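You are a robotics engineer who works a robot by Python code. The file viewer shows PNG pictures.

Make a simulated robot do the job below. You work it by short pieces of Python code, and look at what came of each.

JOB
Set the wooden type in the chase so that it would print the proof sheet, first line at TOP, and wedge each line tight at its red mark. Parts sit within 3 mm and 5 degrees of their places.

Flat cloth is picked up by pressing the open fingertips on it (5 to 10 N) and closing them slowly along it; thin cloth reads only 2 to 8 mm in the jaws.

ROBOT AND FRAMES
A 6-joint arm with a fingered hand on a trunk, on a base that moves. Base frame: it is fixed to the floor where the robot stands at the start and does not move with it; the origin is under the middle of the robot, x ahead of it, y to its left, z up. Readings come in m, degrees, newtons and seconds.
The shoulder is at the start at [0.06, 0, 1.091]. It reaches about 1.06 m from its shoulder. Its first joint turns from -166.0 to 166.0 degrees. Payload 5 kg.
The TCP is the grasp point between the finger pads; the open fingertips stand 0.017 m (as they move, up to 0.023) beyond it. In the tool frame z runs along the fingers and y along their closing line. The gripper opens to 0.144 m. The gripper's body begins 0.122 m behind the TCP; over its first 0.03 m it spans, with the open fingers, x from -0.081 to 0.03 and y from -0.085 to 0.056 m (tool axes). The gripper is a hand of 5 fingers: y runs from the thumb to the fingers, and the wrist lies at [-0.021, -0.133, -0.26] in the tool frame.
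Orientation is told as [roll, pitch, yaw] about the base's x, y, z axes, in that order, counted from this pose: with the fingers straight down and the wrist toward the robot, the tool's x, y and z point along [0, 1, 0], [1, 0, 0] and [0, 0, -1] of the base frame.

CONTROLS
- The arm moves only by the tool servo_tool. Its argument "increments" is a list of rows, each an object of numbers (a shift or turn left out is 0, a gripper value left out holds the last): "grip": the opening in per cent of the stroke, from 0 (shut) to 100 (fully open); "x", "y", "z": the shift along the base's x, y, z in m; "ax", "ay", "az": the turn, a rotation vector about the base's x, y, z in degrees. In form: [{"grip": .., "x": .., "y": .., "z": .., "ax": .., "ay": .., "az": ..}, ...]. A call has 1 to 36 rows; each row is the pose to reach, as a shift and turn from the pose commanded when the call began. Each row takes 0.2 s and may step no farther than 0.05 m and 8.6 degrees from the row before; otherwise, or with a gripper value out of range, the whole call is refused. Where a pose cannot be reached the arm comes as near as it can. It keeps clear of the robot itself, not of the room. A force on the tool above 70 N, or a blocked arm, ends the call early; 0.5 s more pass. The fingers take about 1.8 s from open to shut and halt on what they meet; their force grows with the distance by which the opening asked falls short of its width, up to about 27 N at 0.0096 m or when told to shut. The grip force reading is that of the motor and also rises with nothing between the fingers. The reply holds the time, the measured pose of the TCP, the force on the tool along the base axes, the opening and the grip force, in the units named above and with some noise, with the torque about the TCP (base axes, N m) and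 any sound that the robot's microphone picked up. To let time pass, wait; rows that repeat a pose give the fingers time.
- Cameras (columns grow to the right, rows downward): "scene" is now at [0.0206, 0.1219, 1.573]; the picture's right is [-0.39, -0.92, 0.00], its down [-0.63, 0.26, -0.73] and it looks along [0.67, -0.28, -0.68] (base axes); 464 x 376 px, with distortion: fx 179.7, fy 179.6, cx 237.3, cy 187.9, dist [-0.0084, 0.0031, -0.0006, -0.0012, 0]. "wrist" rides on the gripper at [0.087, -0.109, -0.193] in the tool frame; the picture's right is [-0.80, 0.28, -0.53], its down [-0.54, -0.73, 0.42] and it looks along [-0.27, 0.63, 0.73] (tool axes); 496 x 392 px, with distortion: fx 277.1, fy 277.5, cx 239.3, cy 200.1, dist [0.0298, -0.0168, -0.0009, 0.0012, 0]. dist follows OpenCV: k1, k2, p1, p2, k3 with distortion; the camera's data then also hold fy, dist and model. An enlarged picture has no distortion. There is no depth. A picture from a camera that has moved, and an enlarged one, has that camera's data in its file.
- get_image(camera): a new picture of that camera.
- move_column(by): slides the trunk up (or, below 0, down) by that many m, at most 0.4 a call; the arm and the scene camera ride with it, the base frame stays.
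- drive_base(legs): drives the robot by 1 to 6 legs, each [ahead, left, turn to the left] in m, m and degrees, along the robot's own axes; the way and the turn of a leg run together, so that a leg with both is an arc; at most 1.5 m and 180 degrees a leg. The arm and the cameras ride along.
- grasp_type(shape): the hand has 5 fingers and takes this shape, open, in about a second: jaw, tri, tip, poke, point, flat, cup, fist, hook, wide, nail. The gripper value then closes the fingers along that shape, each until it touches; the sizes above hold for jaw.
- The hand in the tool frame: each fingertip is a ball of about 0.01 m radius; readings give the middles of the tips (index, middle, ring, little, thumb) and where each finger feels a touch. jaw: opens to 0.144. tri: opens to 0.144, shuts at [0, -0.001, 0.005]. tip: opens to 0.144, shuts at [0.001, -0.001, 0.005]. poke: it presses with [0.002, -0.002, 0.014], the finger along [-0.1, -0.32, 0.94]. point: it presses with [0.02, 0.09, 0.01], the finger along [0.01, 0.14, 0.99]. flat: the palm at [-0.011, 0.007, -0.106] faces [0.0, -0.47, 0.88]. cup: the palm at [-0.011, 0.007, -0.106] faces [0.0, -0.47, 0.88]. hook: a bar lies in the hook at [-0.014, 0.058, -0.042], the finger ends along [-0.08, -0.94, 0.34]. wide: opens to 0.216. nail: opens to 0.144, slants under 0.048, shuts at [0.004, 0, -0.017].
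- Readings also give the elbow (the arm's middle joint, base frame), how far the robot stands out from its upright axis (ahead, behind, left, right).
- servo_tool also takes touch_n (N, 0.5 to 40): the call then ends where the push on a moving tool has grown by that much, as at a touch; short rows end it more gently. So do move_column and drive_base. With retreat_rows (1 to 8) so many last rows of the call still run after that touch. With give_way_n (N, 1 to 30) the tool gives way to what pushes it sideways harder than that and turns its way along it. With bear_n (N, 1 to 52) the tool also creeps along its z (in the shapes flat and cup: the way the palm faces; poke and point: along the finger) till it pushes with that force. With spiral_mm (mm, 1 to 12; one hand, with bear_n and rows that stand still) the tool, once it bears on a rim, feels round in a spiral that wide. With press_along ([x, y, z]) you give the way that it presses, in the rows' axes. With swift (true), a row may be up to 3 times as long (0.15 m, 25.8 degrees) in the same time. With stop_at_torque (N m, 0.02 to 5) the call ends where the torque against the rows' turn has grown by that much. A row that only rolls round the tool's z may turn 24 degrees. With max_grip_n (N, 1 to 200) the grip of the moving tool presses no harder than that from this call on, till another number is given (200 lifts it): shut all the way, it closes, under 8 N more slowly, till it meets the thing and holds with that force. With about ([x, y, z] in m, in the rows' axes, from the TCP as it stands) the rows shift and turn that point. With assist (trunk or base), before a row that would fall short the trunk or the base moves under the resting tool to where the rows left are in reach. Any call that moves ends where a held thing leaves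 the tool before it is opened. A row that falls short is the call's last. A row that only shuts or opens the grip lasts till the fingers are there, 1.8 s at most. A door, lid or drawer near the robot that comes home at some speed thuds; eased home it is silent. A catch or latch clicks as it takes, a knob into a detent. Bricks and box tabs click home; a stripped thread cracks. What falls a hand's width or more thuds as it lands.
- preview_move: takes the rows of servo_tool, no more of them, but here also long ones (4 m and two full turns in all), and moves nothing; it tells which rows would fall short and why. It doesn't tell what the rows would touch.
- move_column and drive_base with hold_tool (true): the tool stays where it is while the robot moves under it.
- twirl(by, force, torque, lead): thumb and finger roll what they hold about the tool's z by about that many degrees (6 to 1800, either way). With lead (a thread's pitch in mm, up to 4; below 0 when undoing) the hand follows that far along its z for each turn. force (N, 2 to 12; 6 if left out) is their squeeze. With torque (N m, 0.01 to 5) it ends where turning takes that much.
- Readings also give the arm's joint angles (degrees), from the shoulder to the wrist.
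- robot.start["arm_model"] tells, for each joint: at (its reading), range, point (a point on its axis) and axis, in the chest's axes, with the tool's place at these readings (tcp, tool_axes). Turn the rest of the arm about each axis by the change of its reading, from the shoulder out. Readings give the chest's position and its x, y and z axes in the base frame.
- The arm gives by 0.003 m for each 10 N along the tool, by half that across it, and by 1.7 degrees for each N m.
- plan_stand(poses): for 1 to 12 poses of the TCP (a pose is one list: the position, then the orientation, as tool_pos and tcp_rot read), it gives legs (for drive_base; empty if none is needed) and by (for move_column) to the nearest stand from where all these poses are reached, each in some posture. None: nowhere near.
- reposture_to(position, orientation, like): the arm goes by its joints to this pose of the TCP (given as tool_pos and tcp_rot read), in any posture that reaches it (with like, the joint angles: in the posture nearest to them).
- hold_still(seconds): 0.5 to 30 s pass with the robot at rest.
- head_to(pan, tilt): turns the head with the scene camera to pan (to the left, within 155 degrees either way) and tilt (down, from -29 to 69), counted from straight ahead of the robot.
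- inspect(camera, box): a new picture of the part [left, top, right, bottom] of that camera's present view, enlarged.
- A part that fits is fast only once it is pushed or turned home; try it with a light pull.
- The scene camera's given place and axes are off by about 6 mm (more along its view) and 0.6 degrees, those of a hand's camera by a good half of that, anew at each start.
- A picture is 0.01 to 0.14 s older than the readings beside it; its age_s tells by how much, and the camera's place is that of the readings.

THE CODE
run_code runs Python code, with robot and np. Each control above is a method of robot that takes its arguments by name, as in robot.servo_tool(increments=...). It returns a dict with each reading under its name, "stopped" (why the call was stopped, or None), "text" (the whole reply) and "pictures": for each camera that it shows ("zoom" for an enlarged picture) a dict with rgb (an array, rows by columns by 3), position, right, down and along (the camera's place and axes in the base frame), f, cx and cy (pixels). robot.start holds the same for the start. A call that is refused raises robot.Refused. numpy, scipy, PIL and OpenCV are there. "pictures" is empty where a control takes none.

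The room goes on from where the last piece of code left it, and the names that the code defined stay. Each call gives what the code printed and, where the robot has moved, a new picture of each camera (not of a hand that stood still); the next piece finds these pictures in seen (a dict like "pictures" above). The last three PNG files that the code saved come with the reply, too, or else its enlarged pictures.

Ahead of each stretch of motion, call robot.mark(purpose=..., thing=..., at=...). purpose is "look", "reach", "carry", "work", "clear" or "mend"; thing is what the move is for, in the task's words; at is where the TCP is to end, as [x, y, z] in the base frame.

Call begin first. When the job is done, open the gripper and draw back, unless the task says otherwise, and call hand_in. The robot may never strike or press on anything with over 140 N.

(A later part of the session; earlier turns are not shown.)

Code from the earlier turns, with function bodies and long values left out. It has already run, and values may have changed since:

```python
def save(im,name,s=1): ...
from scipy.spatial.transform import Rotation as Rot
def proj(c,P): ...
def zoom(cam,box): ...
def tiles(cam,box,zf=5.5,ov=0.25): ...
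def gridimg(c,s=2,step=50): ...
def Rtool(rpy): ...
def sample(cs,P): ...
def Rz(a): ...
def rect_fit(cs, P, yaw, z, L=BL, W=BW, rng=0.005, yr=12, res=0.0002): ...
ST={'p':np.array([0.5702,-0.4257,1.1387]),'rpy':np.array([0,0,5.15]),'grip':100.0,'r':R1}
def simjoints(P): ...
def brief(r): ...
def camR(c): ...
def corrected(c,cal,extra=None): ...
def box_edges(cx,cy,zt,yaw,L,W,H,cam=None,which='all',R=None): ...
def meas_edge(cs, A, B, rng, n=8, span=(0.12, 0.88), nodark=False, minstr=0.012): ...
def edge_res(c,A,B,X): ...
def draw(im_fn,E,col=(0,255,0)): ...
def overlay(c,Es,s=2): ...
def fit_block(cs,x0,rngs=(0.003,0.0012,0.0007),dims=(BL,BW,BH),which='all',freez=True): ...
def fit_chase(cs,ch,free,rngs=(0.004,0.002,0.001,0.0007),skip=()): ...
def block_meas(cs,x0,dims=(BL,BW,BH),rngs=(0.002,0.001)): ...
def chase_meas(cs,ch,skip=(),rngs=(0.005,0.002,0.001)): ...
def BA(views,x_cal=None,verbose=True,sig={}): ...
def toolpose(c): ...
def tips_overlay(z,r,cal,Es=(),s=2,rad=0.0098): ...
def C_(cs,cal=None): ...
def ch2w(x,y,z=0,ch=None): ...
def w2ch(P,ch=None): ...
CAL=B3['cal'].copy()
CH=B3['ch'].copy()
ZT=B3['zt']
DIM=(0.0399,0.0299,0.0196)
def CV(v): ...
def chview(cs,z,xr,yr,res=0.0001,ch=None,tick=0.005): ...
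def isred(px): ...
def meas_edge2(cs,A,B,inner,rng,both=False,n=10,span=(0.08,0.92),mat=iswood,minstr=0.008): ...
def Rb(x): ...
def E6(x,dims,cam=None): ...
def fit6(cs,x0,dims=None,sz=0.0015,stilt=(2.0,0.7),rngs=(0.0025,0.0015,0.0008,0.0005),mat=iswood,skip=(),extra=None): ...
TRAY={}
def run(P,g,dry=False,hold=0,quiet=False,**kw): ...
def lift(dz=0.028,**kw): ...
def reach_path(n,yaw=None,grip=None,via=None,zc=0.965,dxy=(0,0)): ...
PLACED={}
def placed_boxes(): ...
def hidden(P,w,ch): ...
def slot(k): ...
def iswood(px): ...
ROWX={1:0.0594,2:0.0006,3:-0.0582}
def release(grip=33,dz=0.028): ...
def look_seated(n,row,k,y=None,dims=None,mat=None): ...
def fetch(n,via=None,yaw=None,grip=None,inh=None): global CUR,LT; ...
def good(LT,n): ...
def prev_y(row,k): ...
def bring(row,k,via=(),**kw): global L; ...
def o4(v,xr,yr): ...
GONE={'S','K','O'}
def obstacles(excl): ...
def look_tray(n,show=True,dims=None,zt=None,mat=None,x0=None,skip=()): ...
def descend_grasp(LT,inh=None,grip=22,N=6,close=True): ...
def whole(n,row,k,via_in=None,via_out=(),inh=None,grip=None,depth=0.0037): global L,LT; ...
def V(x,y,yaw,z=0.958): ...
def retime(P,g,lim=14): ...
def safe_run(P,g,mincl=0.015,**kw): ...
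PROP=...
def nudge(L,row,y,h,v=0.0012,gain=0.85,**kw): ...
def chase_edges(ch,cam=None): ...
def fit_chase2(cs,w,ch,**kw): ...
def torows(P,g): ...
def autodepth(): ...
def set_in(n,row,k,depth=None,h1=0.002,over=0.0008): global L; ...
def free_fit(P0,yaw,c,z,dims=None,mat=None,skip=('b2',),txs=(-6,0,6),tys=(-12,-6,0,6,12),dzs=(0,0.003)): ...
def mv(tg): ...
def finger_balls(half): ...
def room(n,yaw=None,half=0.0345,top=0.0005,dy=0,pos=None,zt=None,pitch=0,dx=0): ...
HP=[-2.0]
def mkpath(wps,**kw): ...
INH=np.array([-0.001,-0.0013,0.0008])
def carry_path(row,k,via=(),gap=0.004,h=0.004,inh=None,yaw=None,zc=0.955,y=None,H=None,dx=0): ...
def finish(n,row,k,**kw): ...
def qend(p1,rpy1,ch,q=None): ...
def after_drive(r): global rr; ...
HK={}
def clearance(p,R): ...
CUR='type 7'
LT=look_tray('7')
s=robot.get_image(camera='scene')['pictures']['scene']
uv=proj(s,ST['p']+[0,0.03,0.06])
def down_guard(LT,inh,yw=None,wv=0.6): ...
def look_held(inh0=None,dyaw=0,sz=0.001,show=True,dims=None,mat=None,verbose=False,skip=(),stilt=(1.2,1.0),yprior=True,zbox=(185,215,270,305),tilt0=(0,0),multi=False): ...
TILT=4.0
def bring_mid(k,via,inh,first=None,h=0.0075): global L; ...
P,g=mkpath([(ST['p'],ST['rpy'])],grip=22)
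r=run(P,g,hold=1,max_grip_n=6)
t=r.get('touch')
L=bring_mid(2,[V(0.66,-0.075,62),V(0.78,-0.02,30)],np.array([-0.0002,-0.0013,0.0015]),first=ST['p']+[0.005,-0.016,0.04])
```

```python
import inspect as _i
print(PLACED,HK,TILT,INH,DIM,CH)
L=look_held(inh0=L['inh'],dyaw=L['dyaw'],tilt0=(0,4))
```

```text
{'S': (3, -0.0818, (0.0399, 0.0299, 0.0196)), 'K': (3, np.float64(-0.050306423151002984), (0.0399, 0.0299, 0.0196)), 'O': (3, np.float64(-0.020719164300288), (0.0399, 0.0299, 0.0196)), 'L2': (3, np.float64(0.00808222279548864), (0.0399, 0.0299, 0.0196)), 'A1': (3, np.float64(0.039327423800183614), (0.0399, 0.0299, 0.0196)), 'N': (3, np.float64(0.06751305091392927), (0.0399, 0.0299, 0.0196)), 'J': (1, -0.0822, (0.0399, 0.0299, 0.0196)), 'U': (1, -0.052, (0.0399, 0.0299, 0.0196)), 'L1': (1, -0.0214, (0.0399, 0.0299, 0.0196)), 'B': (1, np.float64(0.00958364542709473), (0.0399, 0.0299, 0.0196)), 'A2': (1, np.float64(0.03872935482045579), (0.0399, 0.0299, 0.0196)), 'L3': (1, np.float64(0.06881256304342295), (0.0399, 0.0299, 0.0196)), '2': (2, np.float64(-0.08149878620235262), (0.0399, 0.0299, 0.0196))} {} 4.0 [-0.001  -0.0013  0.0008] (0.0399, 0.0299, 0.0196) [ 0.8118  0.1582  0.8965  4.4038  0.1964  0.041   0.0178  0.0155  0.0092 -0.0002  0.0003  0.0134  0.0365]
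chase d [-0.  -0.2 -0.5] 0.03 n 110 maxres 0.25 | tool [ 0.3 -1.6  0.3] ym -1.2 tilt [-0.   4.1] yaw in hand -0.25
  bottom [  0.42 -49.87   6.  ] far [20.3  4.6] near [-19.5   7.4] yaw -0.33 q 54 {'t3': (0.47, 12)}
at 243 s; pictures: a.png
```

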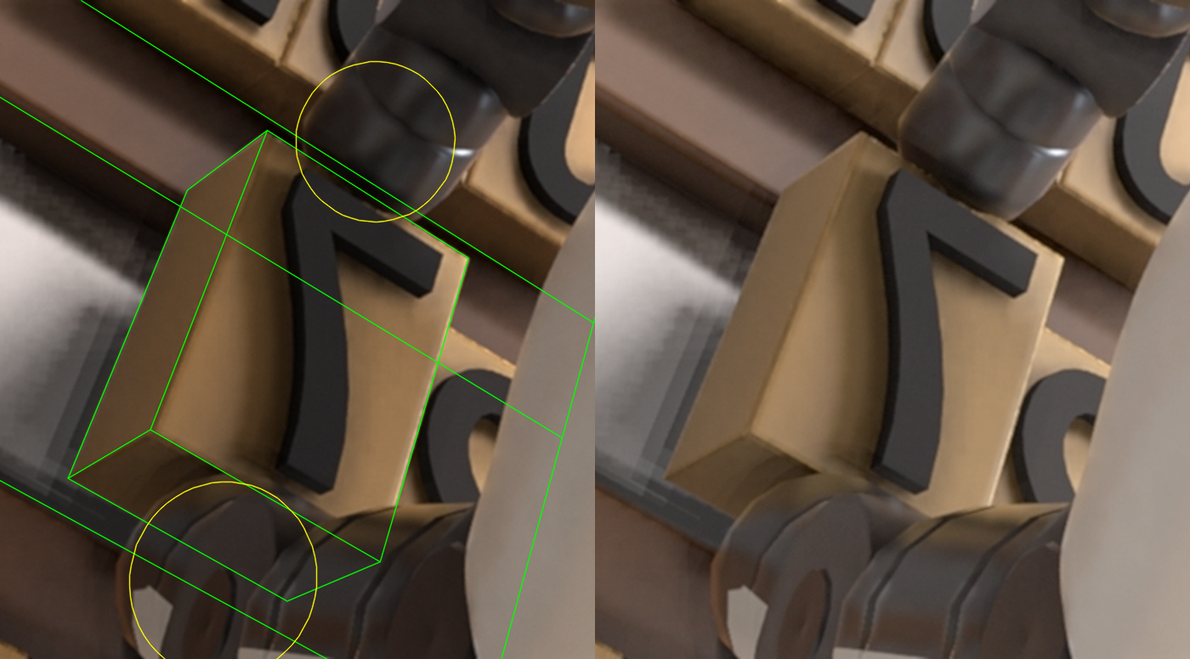

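```python
def set_mid(k,zf=-0.002,xf=0.0213,over=0.0002,ytar=None):
    global L
    F=L['F'];y=L['b'][1];ytar=(max(slot(k),prev_y(2,k)-0.0004)-over) if ytar is None else ytar
    yw=ST['rpy'][2]-L['yaw']*0.7;R=Rz(CH[3]);p=ST['p'].copy();o=[*ST['rpy'][:2],yw]
    y1=max(y,ytar+0.001) if y<ytar+0.001 else min(y,ytar+0.002)
    K=[(0.0199,y1,F[2]-0.45*(F[2]-0.0)),(0.0199,y1,0.0006),(0.0201,y1-0.2*(y1-ytar),-0.0008),(0.5*(0.0201+xf),y1-0.6*(y1-ytar),zf+0.0004),(xf,ytar,zf)]
    P=np.array([np.r_[p+R@(np.array(q)-np.array([F[0],y,F[2]])),o] for q in K])
    r=run(P,np.full(len(P),ST['grip']),touch_n=7);print(r.get('touch'))
    L=look_held(inh0=L['inh'],dyaw=L['dyaw'],tilt0=(0,L['x'][5]),stilt=(2,1.5),verbose=False)
set_mid(2)
```

```text
t=244.4 pos [0.8205, 0.1065, 0.919] rot [0.0, 1.3, 4.9] F [0.3, -0.3, 0.0] w 0.0372 ff 3.0 idx [0.0, 0.0283, 0.0058] th [-0.0002, -0.0295, 0.0043] stop=None
[[0.0004, 0.0204, 0.0044], None, None, None, [-0.0002, -0.0194, 0.0034]]
chase d [0.  0.2 0.3] -0.06 n 109 maxres 0.34 | tool [ 0.4 -1.5  0.3] ym -1.2 tilt [0.2 4.4] yaw in hand -0.20
  bottom [  0.87 -51.9    2.19] far [20.8  0.7] near [-19.    3.7] yaw 0.23 q 55 {'t3': (0.5, 12)}
at 244 s; pictures: scene, wrist, a.png
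```

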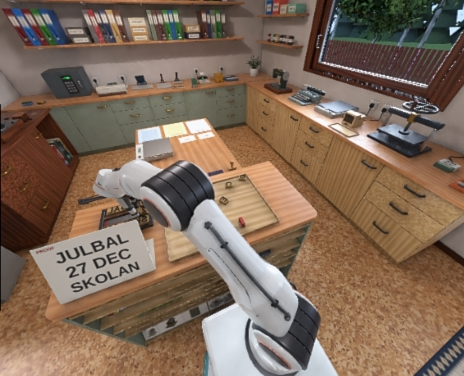

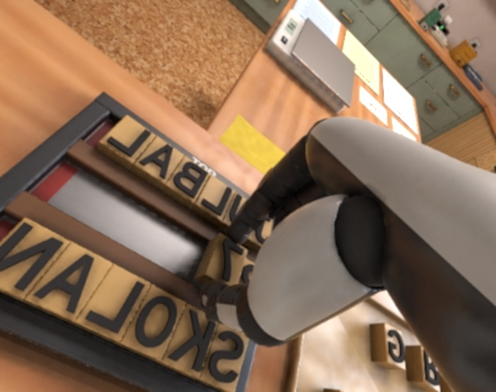

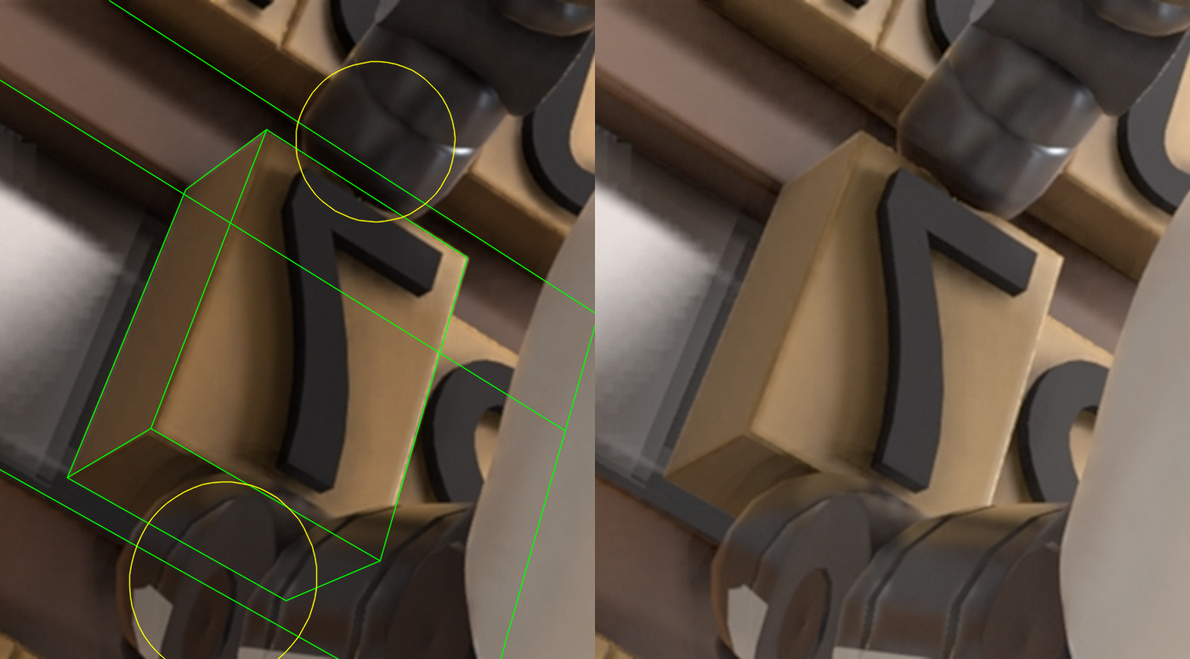

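```python
def push_mid(zf=-0.002,xf=0.0212,dy=0,touch=6):
    global L
    F=L['F'];R=Rz(CH[3]);p=ST['p'].copy();o=list(ST['rpy']);x1=min(F[0],0.0205)
    K=[(x1,0,F[2]+0.4*(zf-F[2])),(x1,dy/2,F[2]+0.8*(zf-F[2])),(xf,dy,zf)]
    P=np.array([np.r_[p+R@(np.array(q)-np.array([F[0],0,F[2]])),o] for q in K])
    r=run(P,np.full(len(P),ST['grip']),touch_n=touch);print(r.get('touch'))
    L=look_held(inh0=L['inh'],dyaw=L['dyaw'],tilt0=(0,L['x'][5]),stilt=(2,1.5),verbose=False)
push_mid(zf=-0.0022)
```

```text
t=245.4 pos [0.8203, 0.1055, 0.9168] rot [0.1, 1.3, 4.9] F [-1.4, 1.7, 0.8] w 0.0372 ff 3.3 idx [0.0, 0.0283, 0.0058] th [0.0015, -0.0302, 0.0036] stop=None
[[0.0002, 0.0189, 0.0049], None, None, None, [0.0005, -0.0206, 0.0041]]
chase d [-0.3 -0.2  0.4] 0.12 n 109 maxres 0.25 | tool [ 0.5 -1.7  0.2] ym -1.6 tilt [0.2 3.6] yaw in hand -0.39
  bottom [  0.8  -52.18   0.96] far [20.7 -0.3] near [-19.1   2.2] yaw 0.05 q 54 {'t3': (0.35, 12)}
at 245 s; pictures: scene, wrist, a.png
```

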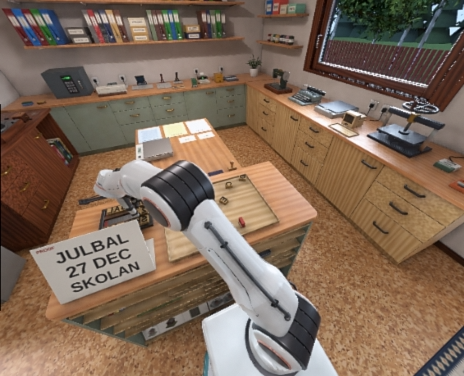

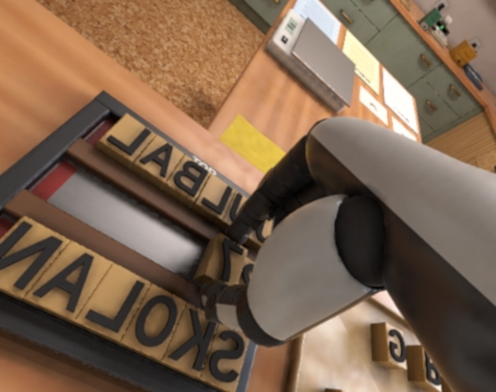

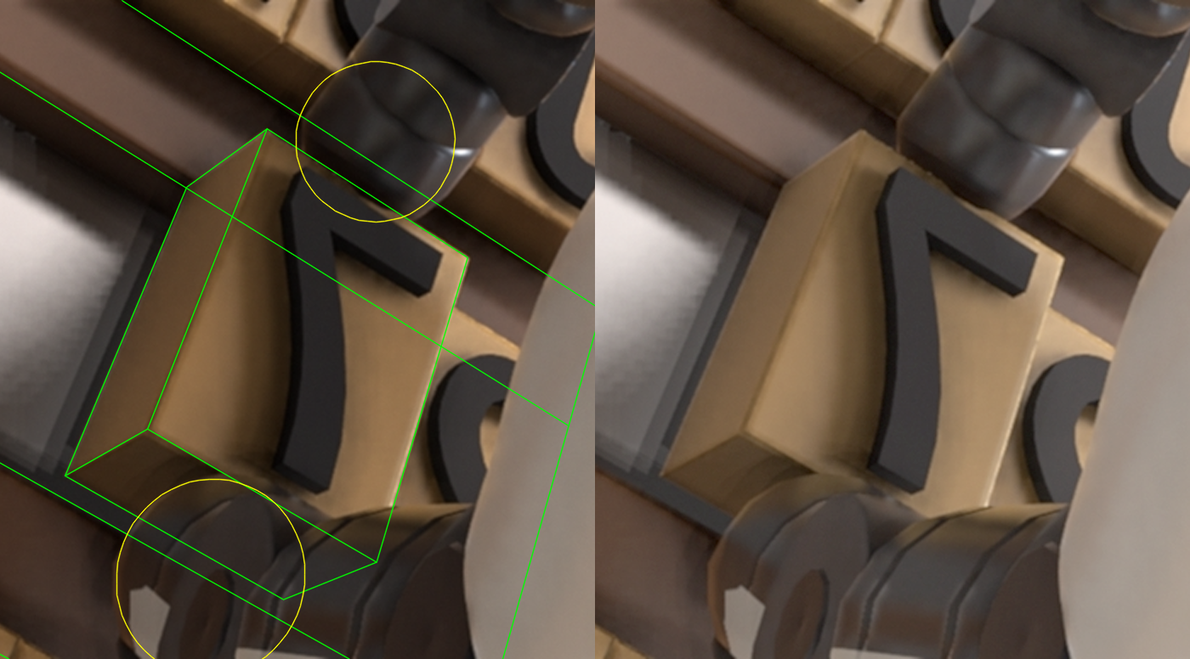

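```python
def tips_ch():
    ft=np.array(ST['r']['fingertips'])
    out=[]
    for i in (0,4):
        out.append(w2ch(L['pt']+L['Rt']@ft[i],L['c'])*1e3)
    print('index',out[0].round(1),'d to row1 edge %.1f'%np.hypot(39.45-out[0][0],max(0,out[0][2]-9.9)),'thumb',out[1].round(1),'d to row3 edge %.1f'%np.hypot(-38.25-out[1][0],max(0,out[1][2]-9.9)))
tips_ch()
print(ST['r']['text'][:1500])
z=zoom('wrist',[190,195,290,335]);save((255*(z['rgb']/255.)**0.7).astype(np.uint8),'b.png')
```

```text
index [ 31.9 -52.6  14.3] d to row1 edge 8.7 thumb [-26.6 -51.5  17.7] d to row3 edge 14.1
time: 245.4
tool_pos: [0.8203, 0.1055, 0.9168]
tcp_rot: [0.1, 1.3, 4.9]
contact_force: [-1.4, 1.7, 0.8]
wrist_torque: [0.03, 0.02, -0.01]
grip_width: 0.0372
finger_force: 3.3
shape: tip
fingertips: [[0.0, 0.0283, 0.0058], [-0.0124, -0.006, -0.0764], [-0.0348, -0.0086, -0.087], [-0.0512, -0.0104, -0.0944], [0.0015, -0.0302, 0.0036]]
touch: [[0.0002, 0.0189, 0.0049], -, -, -, [0.0005, -0.0206, 0.0041]]
joint angles: [-31.8, 38.3, 0.0, 80.6, -43.6, 39.8, 45.3]
elbow: [0.3922, -0.1584, 1.3441]
joints allow a turn about the tool's z of: [60.0, -20.0]
trunk travel left (down, up): [-0.5, 0.09]
robot x, y, heading: [0.1305, -0.3111, 5.2]
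stands out: [0.788, 0.319, 0.459, 0.319]
chest position: [0.1338, -0.3112, 1.0908]
chest axes: [[0.9959, 0.0904, -0.0012], [-0.0904, 0.9959, -0.0015], [0.0011, 0.0016, 1.0]]
head pan, tilt: [-22.7, 43.0]
at 245 s; pictures: b.png
```

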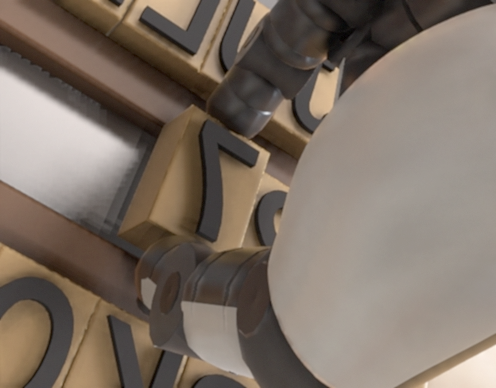

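```python
def release_mid(dz=0.028,g0=27.5,dy=0.0003):
    robot.mark(purpose='clear',thing=CUR,at=(ST['p']+[0,0,dz]).round(4).tolist())
    p=ST['p'];o=list(ST['rpy']);R=Rz(CH[3])
    P=np.array([np.r_[p,o],np.r_[p,o],np.r_[p+R@[-0.0003,dy,0.003],o],np.r_[p+R@[-0.0005,dy,0.009],o],np.r_[p+R@[-0.0005,dy,0.019],o],np.r_[p+R@[-0.0005,dy,dz],o]])
    return run(P,np.array([g0,g0,g0,33,33,33.]))
y=L['b'][1];release_mid();look_seated('7',2,2,y=y)
```

```text
t=247.1 pos [0.8195, 0.1068, 0.9428] rot [0.0, 1.3, 4.9] F [-0.9, -0.2, 1.0] w 0.0484 ff 0.2 idx [-0.0008, 0.0338, 0.0047] th [-0.0001, -0.0338, 0.004] stop=None
7 seated top [  0.12 -50.25  10.15] slot -52.2 yaw -0.1 {'t0': (0.01, 12), 'v0': (0.15, 6), 't1': (-0.13, 9), 't2': (-0.19, 8), 't3': (0.42, 12), 'b3': (-0.04, 11), 'v3': (0.1, 6)}
at 247 s; pictures: scene, wrist, b.png
```

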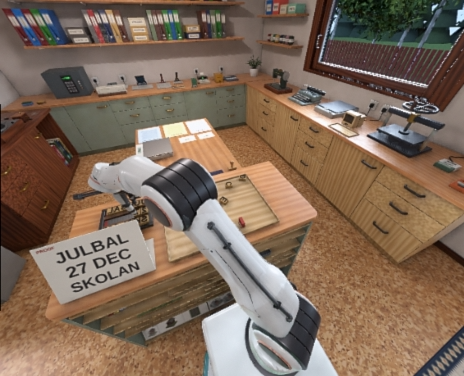

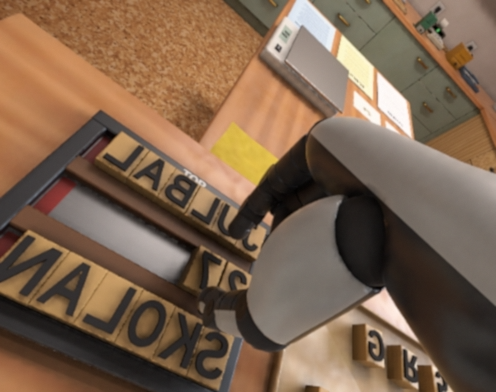

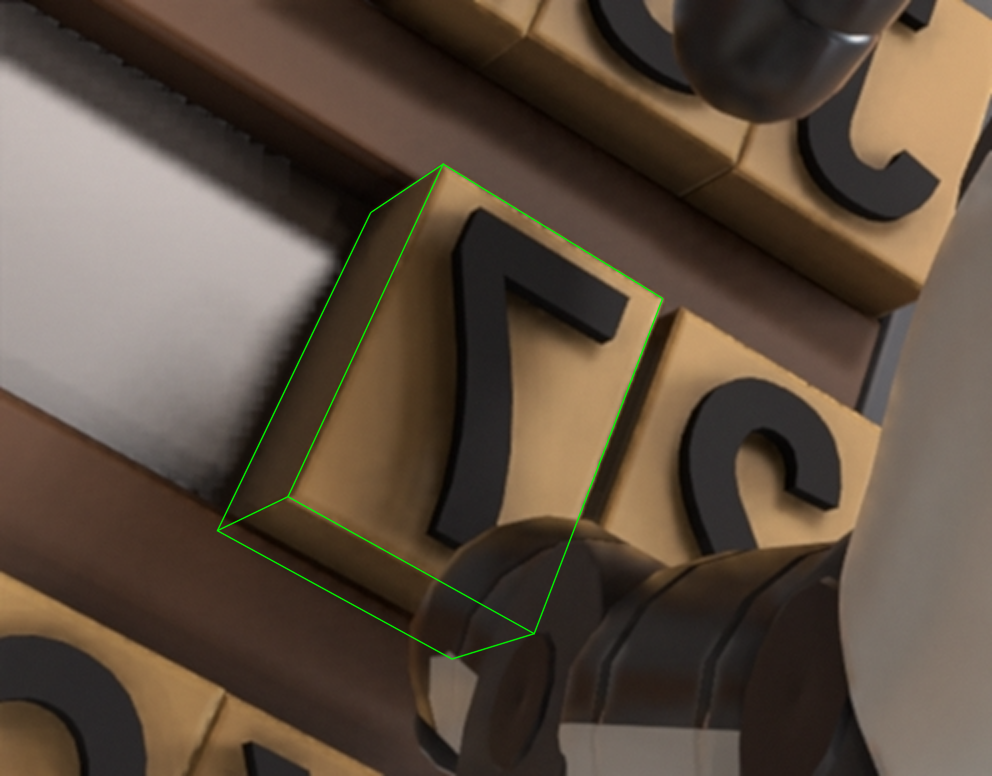

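```python
GONE.add('7') if isinstance(GONE,set) else GONE.append('7')
print(GONE,{k:np.round(v,4).tolist() for k,v in TRAY.items() if k not in GONE})
for n in ['_','D','E','C']:
    for pitch in (-3,-1,1):
        print(n,pitch,room(n,half=0.0335-0.0016,top=0.001,pitch=pitch))
```

```text
{'2', 'L1', 'O', 'L2', 'B', 'A1', 'N', 'L3', 'U', '7', 'J', 'A2', 'S', 'K'} {'D': [0.9007, -0.4568, 60.5842], 'E': [0.7632, -0.3075, 36.7081], 'C': [0.8698, -0.3638, 80.472], 'G': [0.8597, -0.1201, 8.7277], 'R': [0.8658, -0.1834, 183.1326], '5': [0.8711, -0.2477, 186.1651], 'T': [0.7674, -0.0633, 184.3488], '_': [0.665, -0.1953, 41.3498]}
_ -3 {}
_ -1 {}
_ 1 {}
D -3 {('i', 'rim'): 3.5, ('t', 'rim'): -2.1}
D -1 {('i', 'rim'): 2.8, ('t', 'rim'): -1.2}
D 1 {('i', 'rim'): 2.2, ('t', 'rim'): -0.1}
E -3 {}
E -1 {}
E 1 {}
C -3 {}
C -1 {}
C 1 {}
at 247 s; pictures: none, as the robot has not moved
```

```python
HP[0]=-3.0
for via in ([V(0.818,0.105,4.4,0.962),V(0.80,-0.03,15,0.965)],[V(0.818,0.105,4.4,0.962),V(0.76,-0.05,20,0.965)],[V(0.815,0.10,4.4,0.962)]):
    P,g=reach_path('_',via=via);P,g=retime(P,g);print(run(P,g,dry=True))
```

```text
rows 16 clear 0.072 ikerr 0.0000 maxstep [ 5.  4.  0.  6. 11.  6. 14.] end [   6.    2.    0.  132.   54.   33. -102.] min j6 16.0
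every row is in reach
True
rows 16 clear 0.059 ikerr 0.0000 maxstep [ 5.  5.  0.  7. 12.  6. 14.] end [   6.    2.    0.  132.   54.   33. -102.] min j6 15.0
every row is in reach
True
rows 16 clear 0.047 ikerr 0.0000 maxstep [ 5.  6.  0.  8. 11.  7. 14.] end [   6.    2.    0.  132.   54.   33. -102.] min j6 15.0
every row is in reach
True
at 247 s; pictures: scene, wrist
```

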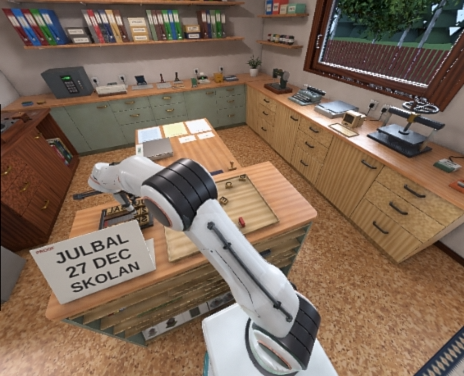

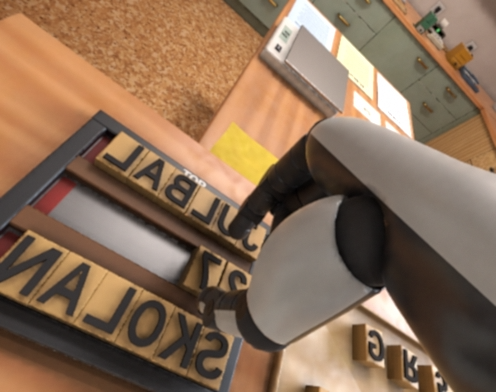

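```python
LT=fetch('_',via=[V(0.818,0.105,4.4,0.962),V(0.77,-0.05,20,0.965)])
```

```text
rows 16 clear 0.065 ik 0.0000 maxstep 14 end [   6.    2.    0.  132.   54.   33. -102.]
t=251.4 pos [0.6634, -0.198, 0.9354] rot [-0.1, -2.7, 41.3] F [0.0, 0.2, 0.0] w 0.0484 ff 0.1 idx [-0.0008, 0.0338, 0.0047] th [-0.0001, -0.0338, 0.004] stop=None
_ d(mm) [-0.   2.1  0.2] in tool [ 2.2  1.4 27.3] dyaw 0.19 camTCP-cmd [-0.6 -1.4  1.8] {'t0': (0.01, 12), 'v0': (-0.01, 6), 't1': (0.03, 12), 't2': (0.01, 8), 'b2': (0.02, 11), 't3': (0.06, 12), 'b3': (0.03, 12), 'v3': (-0.44, 6)}
at 251 s; pictures: scene, wrist, c.png
```

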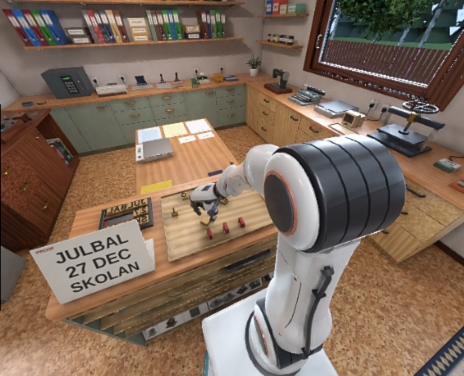

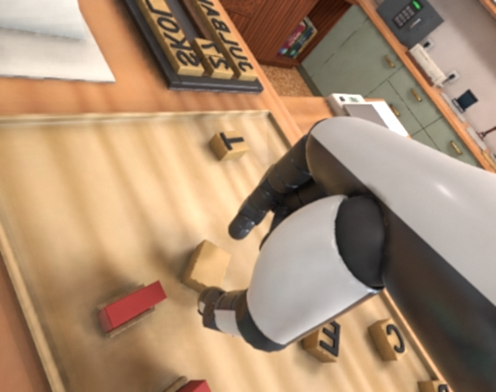

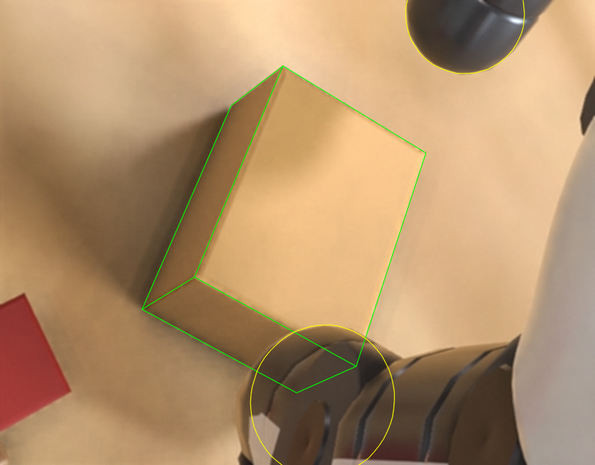

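```python
inh=np.array([-0.0005,-0.0012,0.0012])
r=descend_grasp(LT,inh=inh)
z=zoom('wrist',(185,215,270,305));pt,Rt=toolpose(z)
x,rs=fit6(C_([z]),LT['x'],sz=0.001,stilt=(0.5,0.5));print((Rt.T@(x[:3]-pt)*1e3).round(1),x[4:].round(1),rs)
save(tips_overlay(z,ST['r'],CAL,[E6(x,DIM,z['position'])]),'a.png',0.7)
```

```text
down at [ 0.6661 -0.1908  0.9089] F [-0.3, 0.6, -0.5]
t=254.1 pos [0.6657, -0.1922, 0.9087] rot [-0.1, -2.7, 41.4] F [0.4, -1.1, 0.5] w 0.0365 ff 6.0 idx [0.0014, 0.0276, 0.0046] th [-0.0003, -0.0291, 0.0043] stop=None
touch [[0.0019, 0.0202, 0.005], None, None, None, [-0.0001, -0.0199, 0.0042]]
[-1.3 -0.7  1.2] [ 0.1 -0.1] {'t0': (-0.0, 9), 'v0': (0.02, 6), 't1': (-0.1, 11), 't2': (0.15, 5), 'b2': (-0.01, 5), 'v2': (0.24, 2), 't3': (0.09, 12), 'b3': (-0.01, 12), 'v3': (-0.02, 6)}
at 254 s; pictures: scene, wrist, a.png
```

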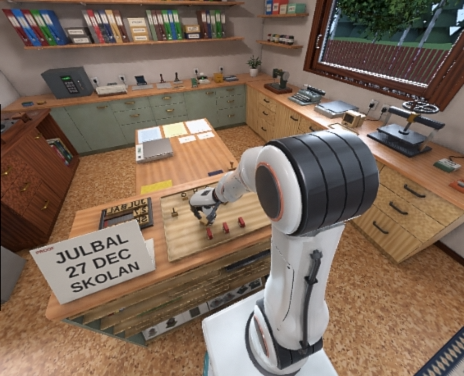

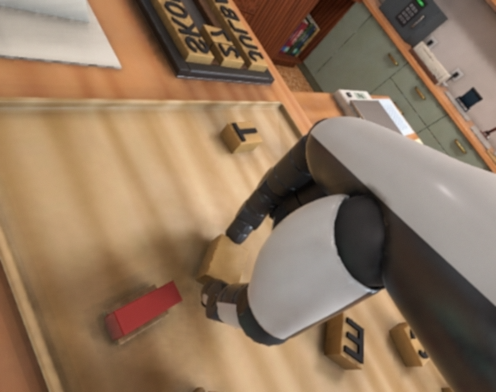

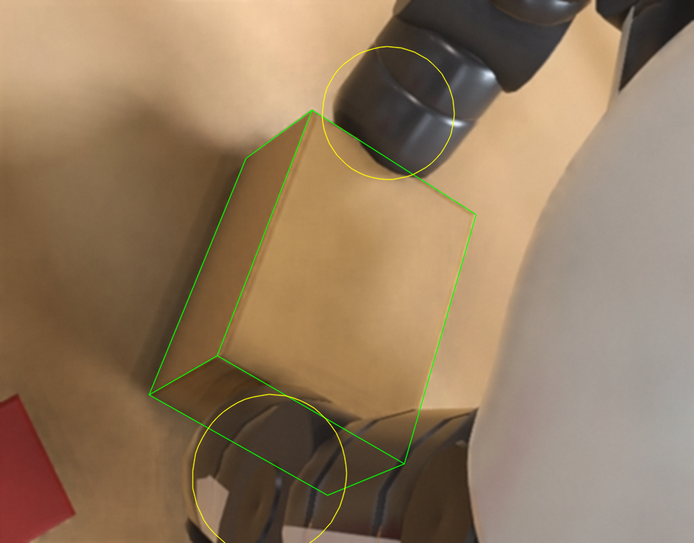

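```python
GONE.add('_');inh=Rt.T@(x[:3]-pt)
L=bring_mid(3,[V(0.775,-0.05,20,0.962)],inh);tips_ch()
```

```text
rows 16 clear 0.067 ik 0.0000 maxstep 14 end [-35.  41.   0.  75. -45.  45.  46.]
t=258.4 pos [0.8158, 0.1395, 0.9226] rot [0.1, 1.3, 4.5] F [0.0, -0.1, -0.5] w 0.0367 ff 5.9 idx [-0.0002, 0.0275, 0.0048] th [-0.0009, -0.0279, 0.0033] stop=None
chase d [-0.9 -0.5  0.4] 0.04 n 106 maxres 0.17 | tool [-1.  -0.8  0.3] ym -0.9 tilt [0.2 4.2] yaw in hand -0.08
  bottom [ -0.26 -19.02   6.  ] far [19.6  4.5] near [-20.2   7.4] yaw 0.08 q 49 {'t0': (0.04, 10), 'v0': (0.03, 6), 't1': (-0.05, 12), 't2': (0.41, 4), 'b2': (0.03, 4), 't3': (0.57, 12), 'b3': (-0.04, 12), 'v3': (-0.04, 5)}
{'r0a': (-0.06, 10), 'r0b': (0.15, 11), 'r1a': (-0.03, 9), 'r1b': (-0.1, 1), 'oT': (0.02, 12), 'oL': (0.04, 17), 'iB': (0.06, 17), 'm0L': (-0.1, 4), 'm0T': (-0.1, 3), 'm1R': (0.1, 4), 'm1L': (-0.14, 4), 'm1T': (-0.13, 4), 'm2L': (-0.17, 4), 'm2T': (-0.16, 4), 'oR': (0.09, 2)}
index [ 29.4 -18.2  20.4] d to row1 edge 14.6 thumb [-26.  -19.   23.2] d to row3 edge 18.1
at 258 s; pictures: scene, wrist, a.png
```

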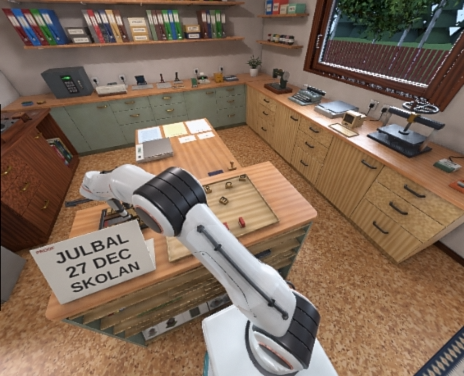

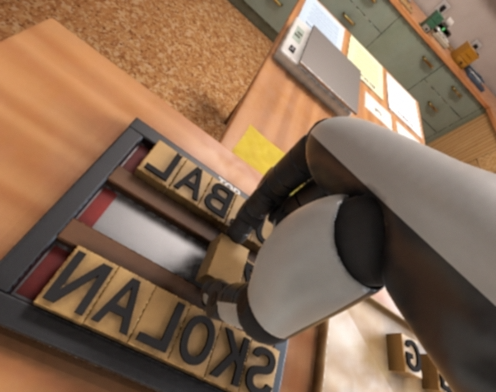

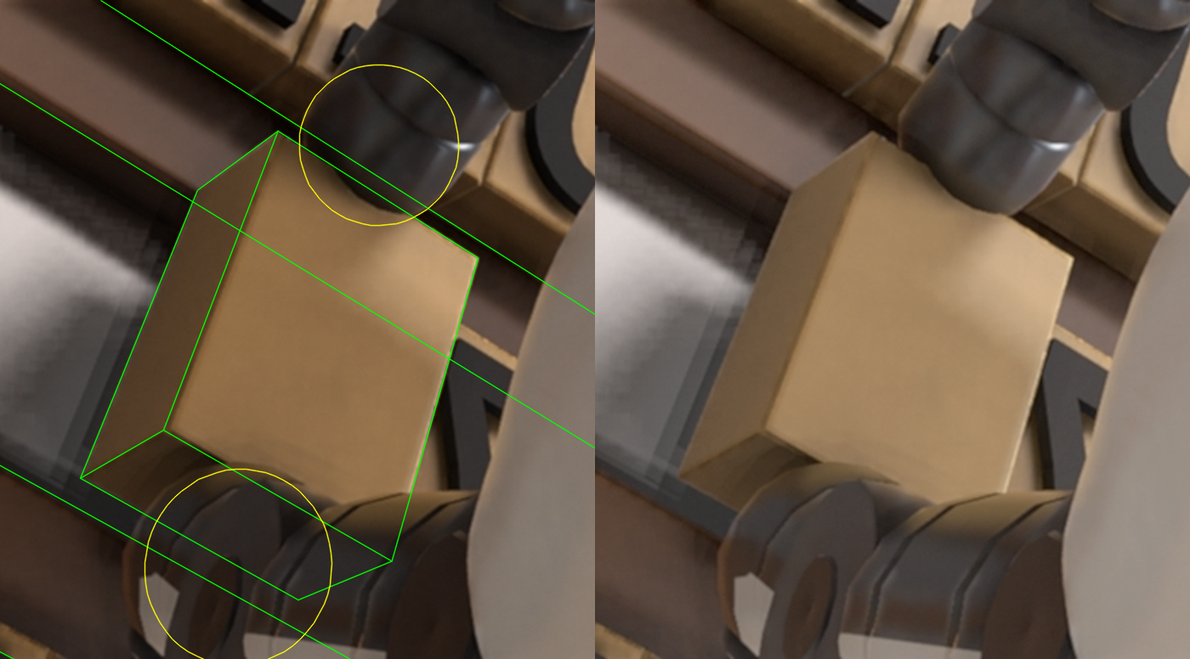

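```python
def set_mid(k,zf=-0.0015,xf=0.0211,ytar=None,touch=7,zg=0.9):
    global L
    F=L['F'];y=L['b'][1];ytar=slot(k)+0.0002 if ytar is None else ytar
    yw=ST['rpy'][2]-L['yaw']*0.7;R=Rz(CH[3]);p=ST['p'].copy();o=[*ST['rpy'][:2],yw]
    off=0.5*(np.array(ST['r']['tool_pos'])+L['pt'])-p;print('arm offset',(off*1e3).round(1))
    y1=max(y,prev_y(2,k)+0.0005) if y<prev_y(2,k)+0.0005 else min(y,prev_y(2,k)+0.0015)
    m=int(np.clip(np.ceil((y1-ytar)/0.0015),2,5))
    K=[(0.0199,y1,F[2]*0.55),(0.0199,y1,0.0006),(0.0200,y1,-0.0008)]+[(0.0200+(xf-0.0200)*s,y1+(ytar-y1)*s,-0.0008+(zf+0.0008)*min(1,2*s)) for s in np.sin(np.pi/2*np.arange(1,m+1)/m)]
    P=np.array([np.r_[p+R@(np.array(q)-np.array([F[0],y,F[2]]))+np.array([0,0,zg*min(0,off[2])*min(1,(i+1)/3)]),o] for i,q in enumerate(K)])
    r=run(P,np.full(len(P),ST['grip']),touch_n=touch);print(r.get('touch'),'arm offset',((np.array(r['tool_pos'])-ST['p'])*1e3).round(1))
    L=look_held(inh0=L['inh'],dyaw=L['dyaw'],tilt0=(0,L['x'][5]),stilt=(2,1.5),verbose=False);tips_ch()
set_mid(3)
```

```text
arm offset [ 0.1 -1.9 -2.2]
t=259.7 pos [0.8167, 0.1384, 0.9172] rot [0.2, 1.3, 4.7] F [-1.4, 0.9, 1.6] w 0.0373 ff 6.0 idx [0.001, 0.0285, 0.005] th [0.0004, -0.0289, 0.0039] stop=None
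[[0.0007, 0.0202, 0.0051], None, None, None, [-0.0005, -0.0199, 0.0039]] arm offset [ 0.1 -0.6  0.3]
chase d [ 0.6 -0.1 -0.6] 0.02 n 106 maxres 0.2 | tool [-0.9 -1.2  0.3] ym -0.8 tilt [0.8 3.9] yaw in hand -0.42
  bottom [  0.54 -20.52   1.  ] far [20.4 -0.3] near [-19.4   2.3] yaw -0.20 q 55 {'t3': (0.32, 12)}
index [ 31.4 -18.7  15.2] d to row1 edge 9.6 thumb [-25.9 -19.6  17.6] d to row3 edge 14.5
at 260 s; pictures: scene, wrist, a.png
```

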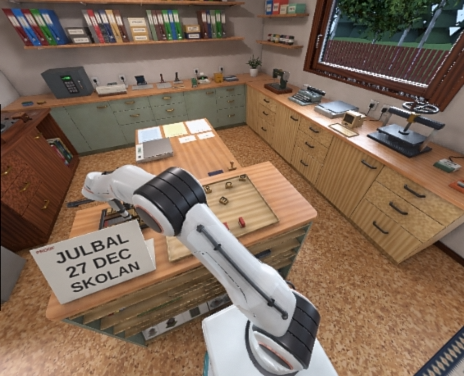

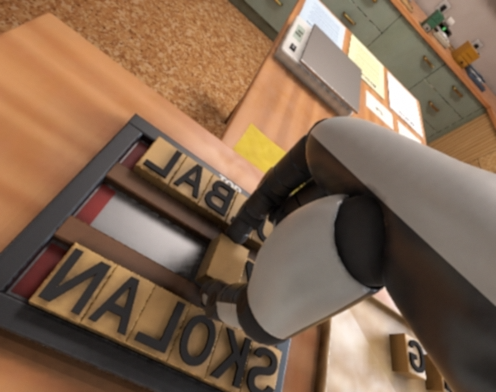

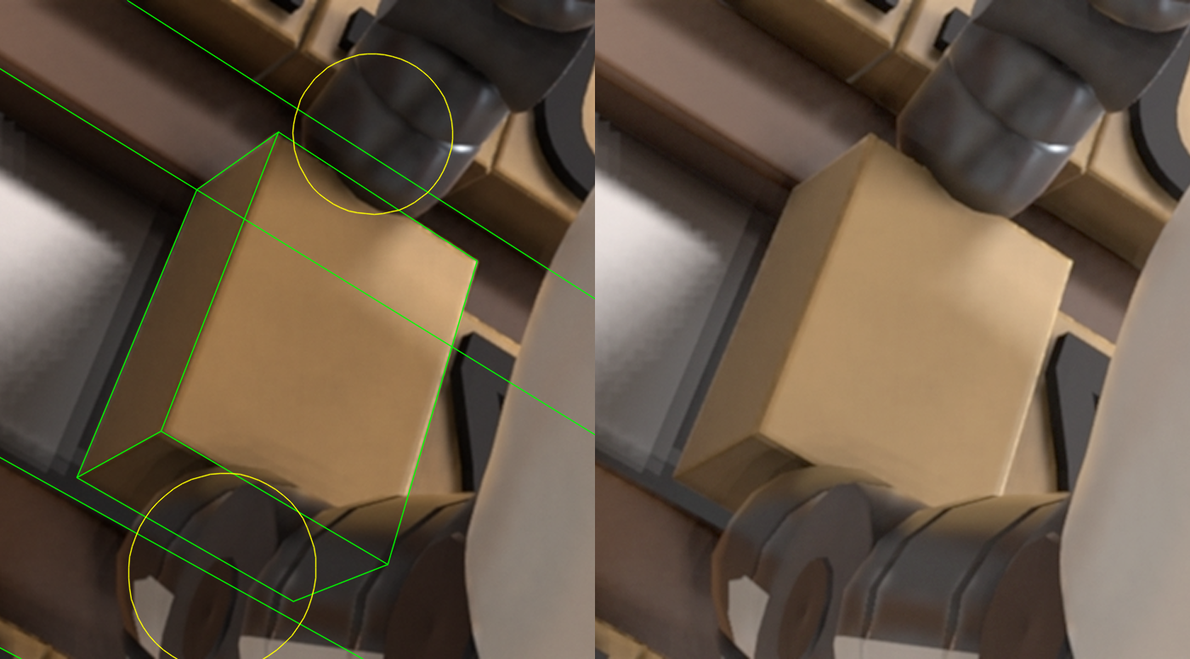

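```python
def level_mid(tilt=1.3,zf=-0.0013,xf=0.0208,ytar=None,touch=6,n=4):
    global L
    F=L['F'];y=L['b'][1];ytar=y if ytar is None else ytar;R=Rz(CH[3])
    piv=ch2w(F[0],y,F[2],L['c']);arm=L['pt']-piv;p=ST['p'].copy();dt=tilt-L['x'][5];rp=ST['rpy'].copy();Ps=[]
    for s in np.sin(np.pi/2*np.arange(1,n+1)/n):
        Rr=Rot.from_rotvec(R[:,1]*np.radians(dt*s)).as_matrix()
        Ps.append(np.r_[p+Rr@arm-arm+R@np.array([(xf-F[0])*min(1,1.5*s),(ytar-y)*s,(zf-F[2])*s*s]),rp[0],rp[1]+dt*s,rp[2]])
    r=run(np.array(Ps),np.full(n,ST['grip']),touch_n=touch);HP[0]=float(ST['rpy'][1]);print(r.get('touch'),r['wrist_torque'],'arm offset',((np.array(r['tool_pos'])-ST['p'])*1e3).round(1))
    L=look_held(inh0=L['inh'],dyaw=L['dyaw'],tilt0=(0,tilt),stilt=(2,1.5),verbose=False);tips_ch()
print(Rtool([0,0,4.4]).T@Rtool([0,2,4.4]),(Rot.from_matrix(Rtool([0,2,4.4])@Rtool([0,0,4.4]).T).as_rotvec(degrees=True)))
level_mid(ytar=slot(3))
```

```text
[[ 1.     -0.     -0.    ]
 [ 0.      0.9994 -0.0349]
 [ 0.      0.0349  0.9994]] [-0.1534  1.9941 -0.    ]
t=261.0 pos [0.8156, 0.1353, 0.9146] rot [0.0, -1.5, 4.7] F [-1.8, 2.3, -0.3] w 0.0373 ff 6.3 idx [0.001, 0.0285, 0.005] th [0.0004, -0.0289, 0.0039] stop=None
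[[0.0007, 0.02, 0.0054], None, None, None, [0.0015, -0.0192, 0.004]] [0.03, 0.02, 0.0] arm offset [-0.6 -2.1 -0.5]
chase d [-0.1 -0.2  0.8] 0.14 n 107 maxres 0.18 | tool [-0.7 -1.   0.4] ym -0.8 tilt [1.9 1.5] yaw in hand -0.43
  bottom [  0.14 -22.01  -1.38] far [20.1 -1.9] near [-19.8  -0.9] yaw -0.17 q 54 {'t3': (0.4, 11)}
index [ 30.2 -20.8  14.4] d to row1 edge 10.2 thumb [-27.2 -21.7  14. ] d to row3 edge 11.8
at 261 s; pictures: scene, wrist, a.png
```

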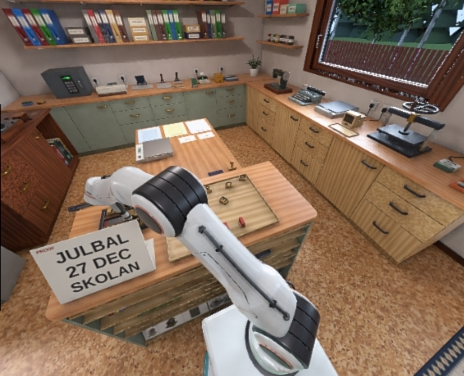

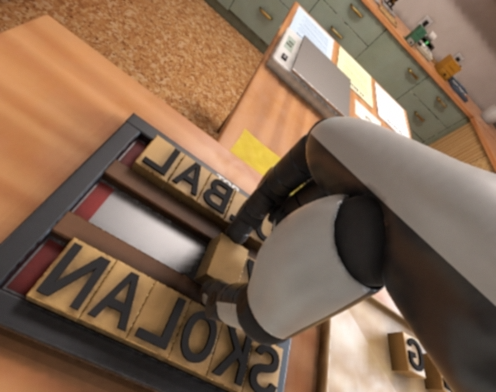

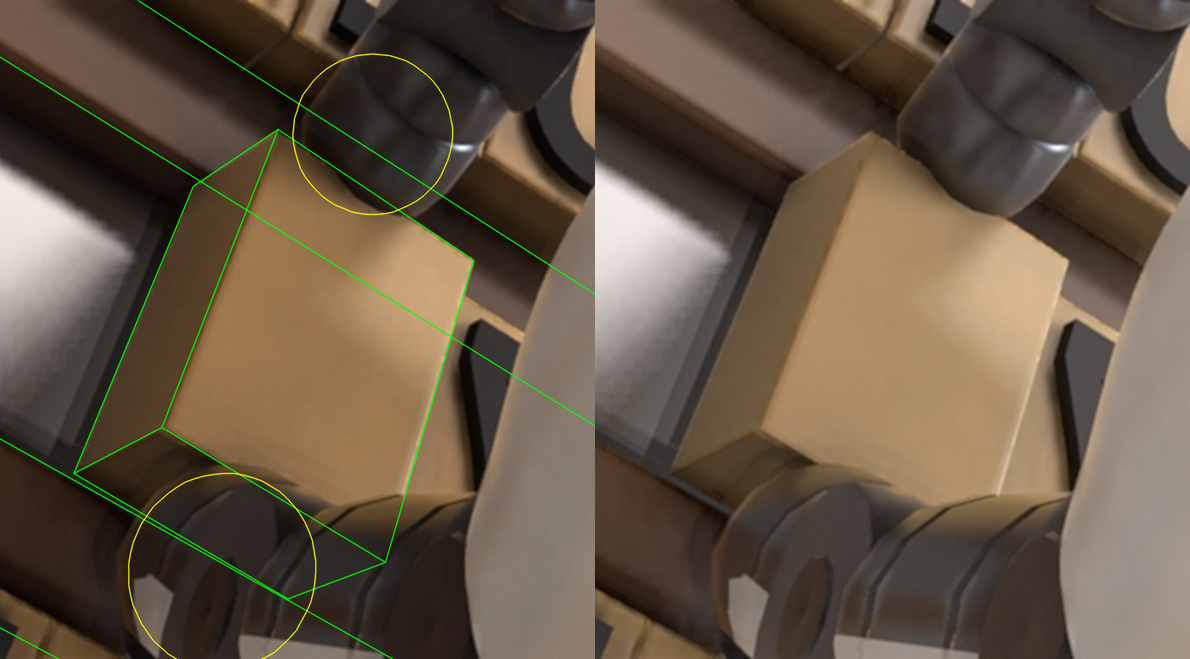

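```python
y=L['b'][1];release_mid(dy=0.0);look_seated('_',2,3,y=y)
```

```text
t=262.7 pos [0.8168, 0.1368, 0.9422] rot [0.0, -1.5, 4.7] F [-0.4, 0.0, -0.9] w 0.0486 ff 0.1 idx [-0.0001, 0.034, 0.0045] th [0.0007, -0.0347, 0.0033] stop=None
_ seated top [  0.79 -22.14  10.03] slot -22.0 yaw 0.1 {'t0': (0.02, 12), 'v0': (0.16, 5), 't1': (-0.08, 9), 't2': (0.33, 7), 'v2': (0.45, 1), 't3': (0.49, 12), 'b3': (-0.02, 12), 'v3': (0.16, 5)}
at 263 s; pictures: scene, wrist, b.png
```

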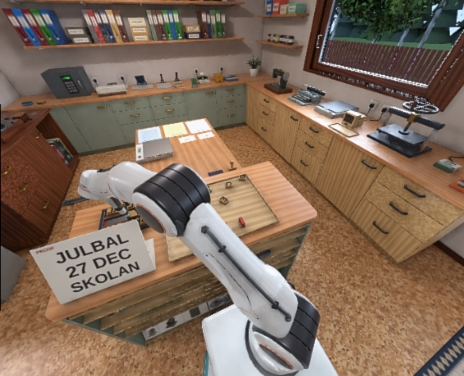

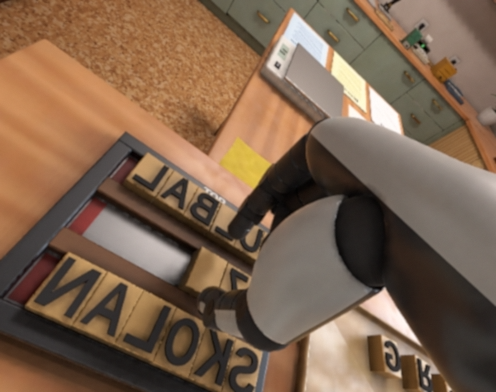

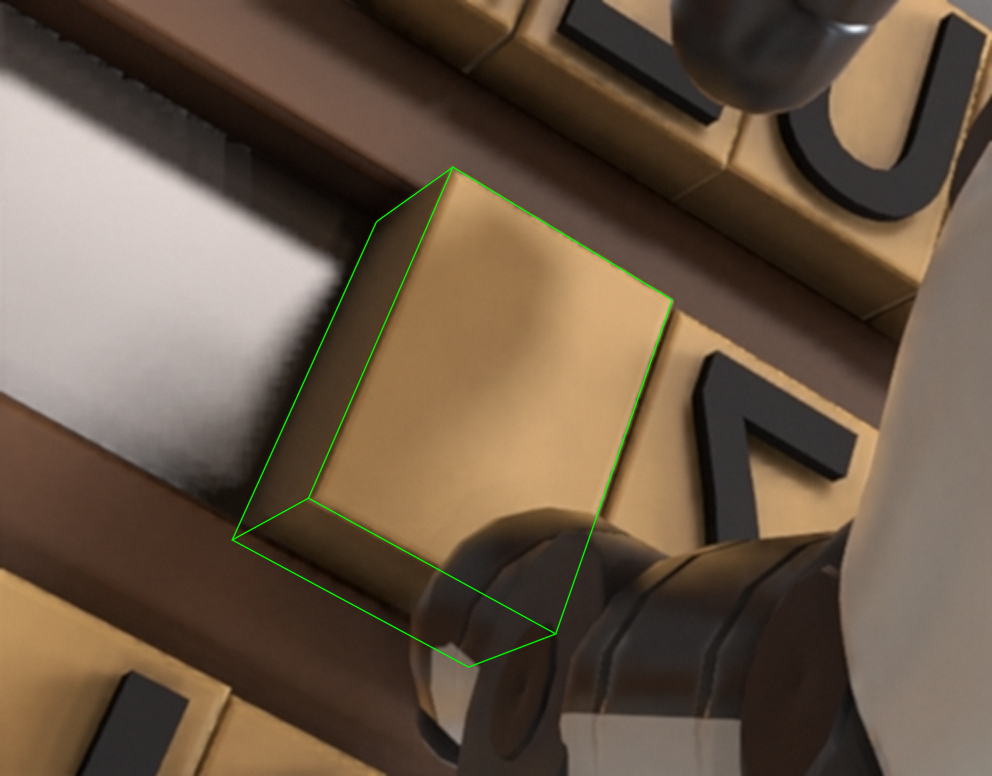

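```python
PLACED['7']=(2,-0.0522,DIM)
HP[0]=-0.5
for top in (0.001,0.0015,0.002):
  for dx in (0,-0.002):
    print(top,dx,room('D',half=0.0319-0.0016,top=top,pitch=-0.5,dx=dx))
via=[V(0.817,0.137,4.7,0.962),V(0.85,-0.10,25,0.965)]
P,g=reach_path('D',via=via,grip=30.5);P,g=retime(P,g);print(run(P,g,dry=True))
```

```text
0.001 0 {('i', 'rim'): 3.4, ('t', 'rim'): -0.2}
0.001 -0.002 {('i', 'rim'): 4.8, ('t', 'rim'): 0.5}
0.0015 0 {('i', 'rim'): 3.7, ('t', 'rim'): 0.2}
0.0015 -0.002 {('i', 'rim'): 5.0, ('t', 'rim'): 0.9}
0.002 0 {('i', 'rim'): 4.0, ('t', 'rim'): 0.6}
0.002 -0.002 {('i', 'rim'): 5.3, ('t', 'rim'): 1.3}
rows 20 clear 0.087 ikerr 0.0000 maxstep [ 4.  6.  0.  9. 10.  8. 14.] end [  28.   55.    0.   51.   13.   88. -120.] min j6 26.0
every row is in reach
True
at 263 s; pictures: scene, wrist
```

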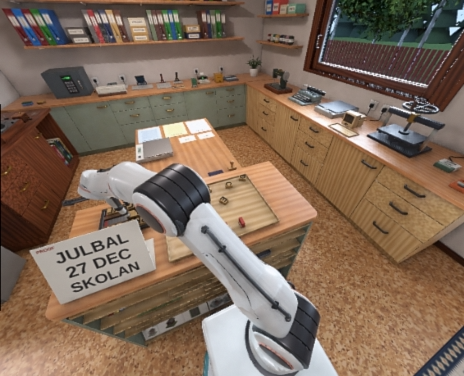

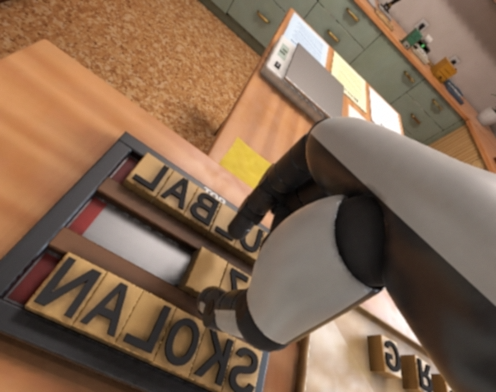

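```python
LT=fetch('D',via=via,grip=30.5)
```

```text
rows 20 clear 0.087 ik 0.0000 maxstep 14 end [  28.   55.    0.   51.   13.   88. -120.]
t=267.9 pos [0.9018, -0.4561, 0.9364] rot [0.0, -0.3, 60.8] F [0.6, 0.3, -0.5] w 0.0461 ff 0.1 idx [0.0006, 0.0318, 0.0053] th [0.0005, -0.0333, 0.0033] stop=None
D d(mm) [-2.1  1.1 -0.4] in tool [ 1.5 -1.4 28.4] dyaw 0.92 camTCP-cmd [-0.1  1.4  2.3] {'t0': (0.04, 11), 'v0': (0.06, 6), 't1': (0.03, 11), 't2': (-0.1, 7), 'b2': (0.05, 9), 'v2': (0.45, 2), 't3': (0.36, 12), 'b3': (0.06, 12), 'v3': (-0.07, 6)}
at 268 s; pictures: scene, wrist, c.png
```

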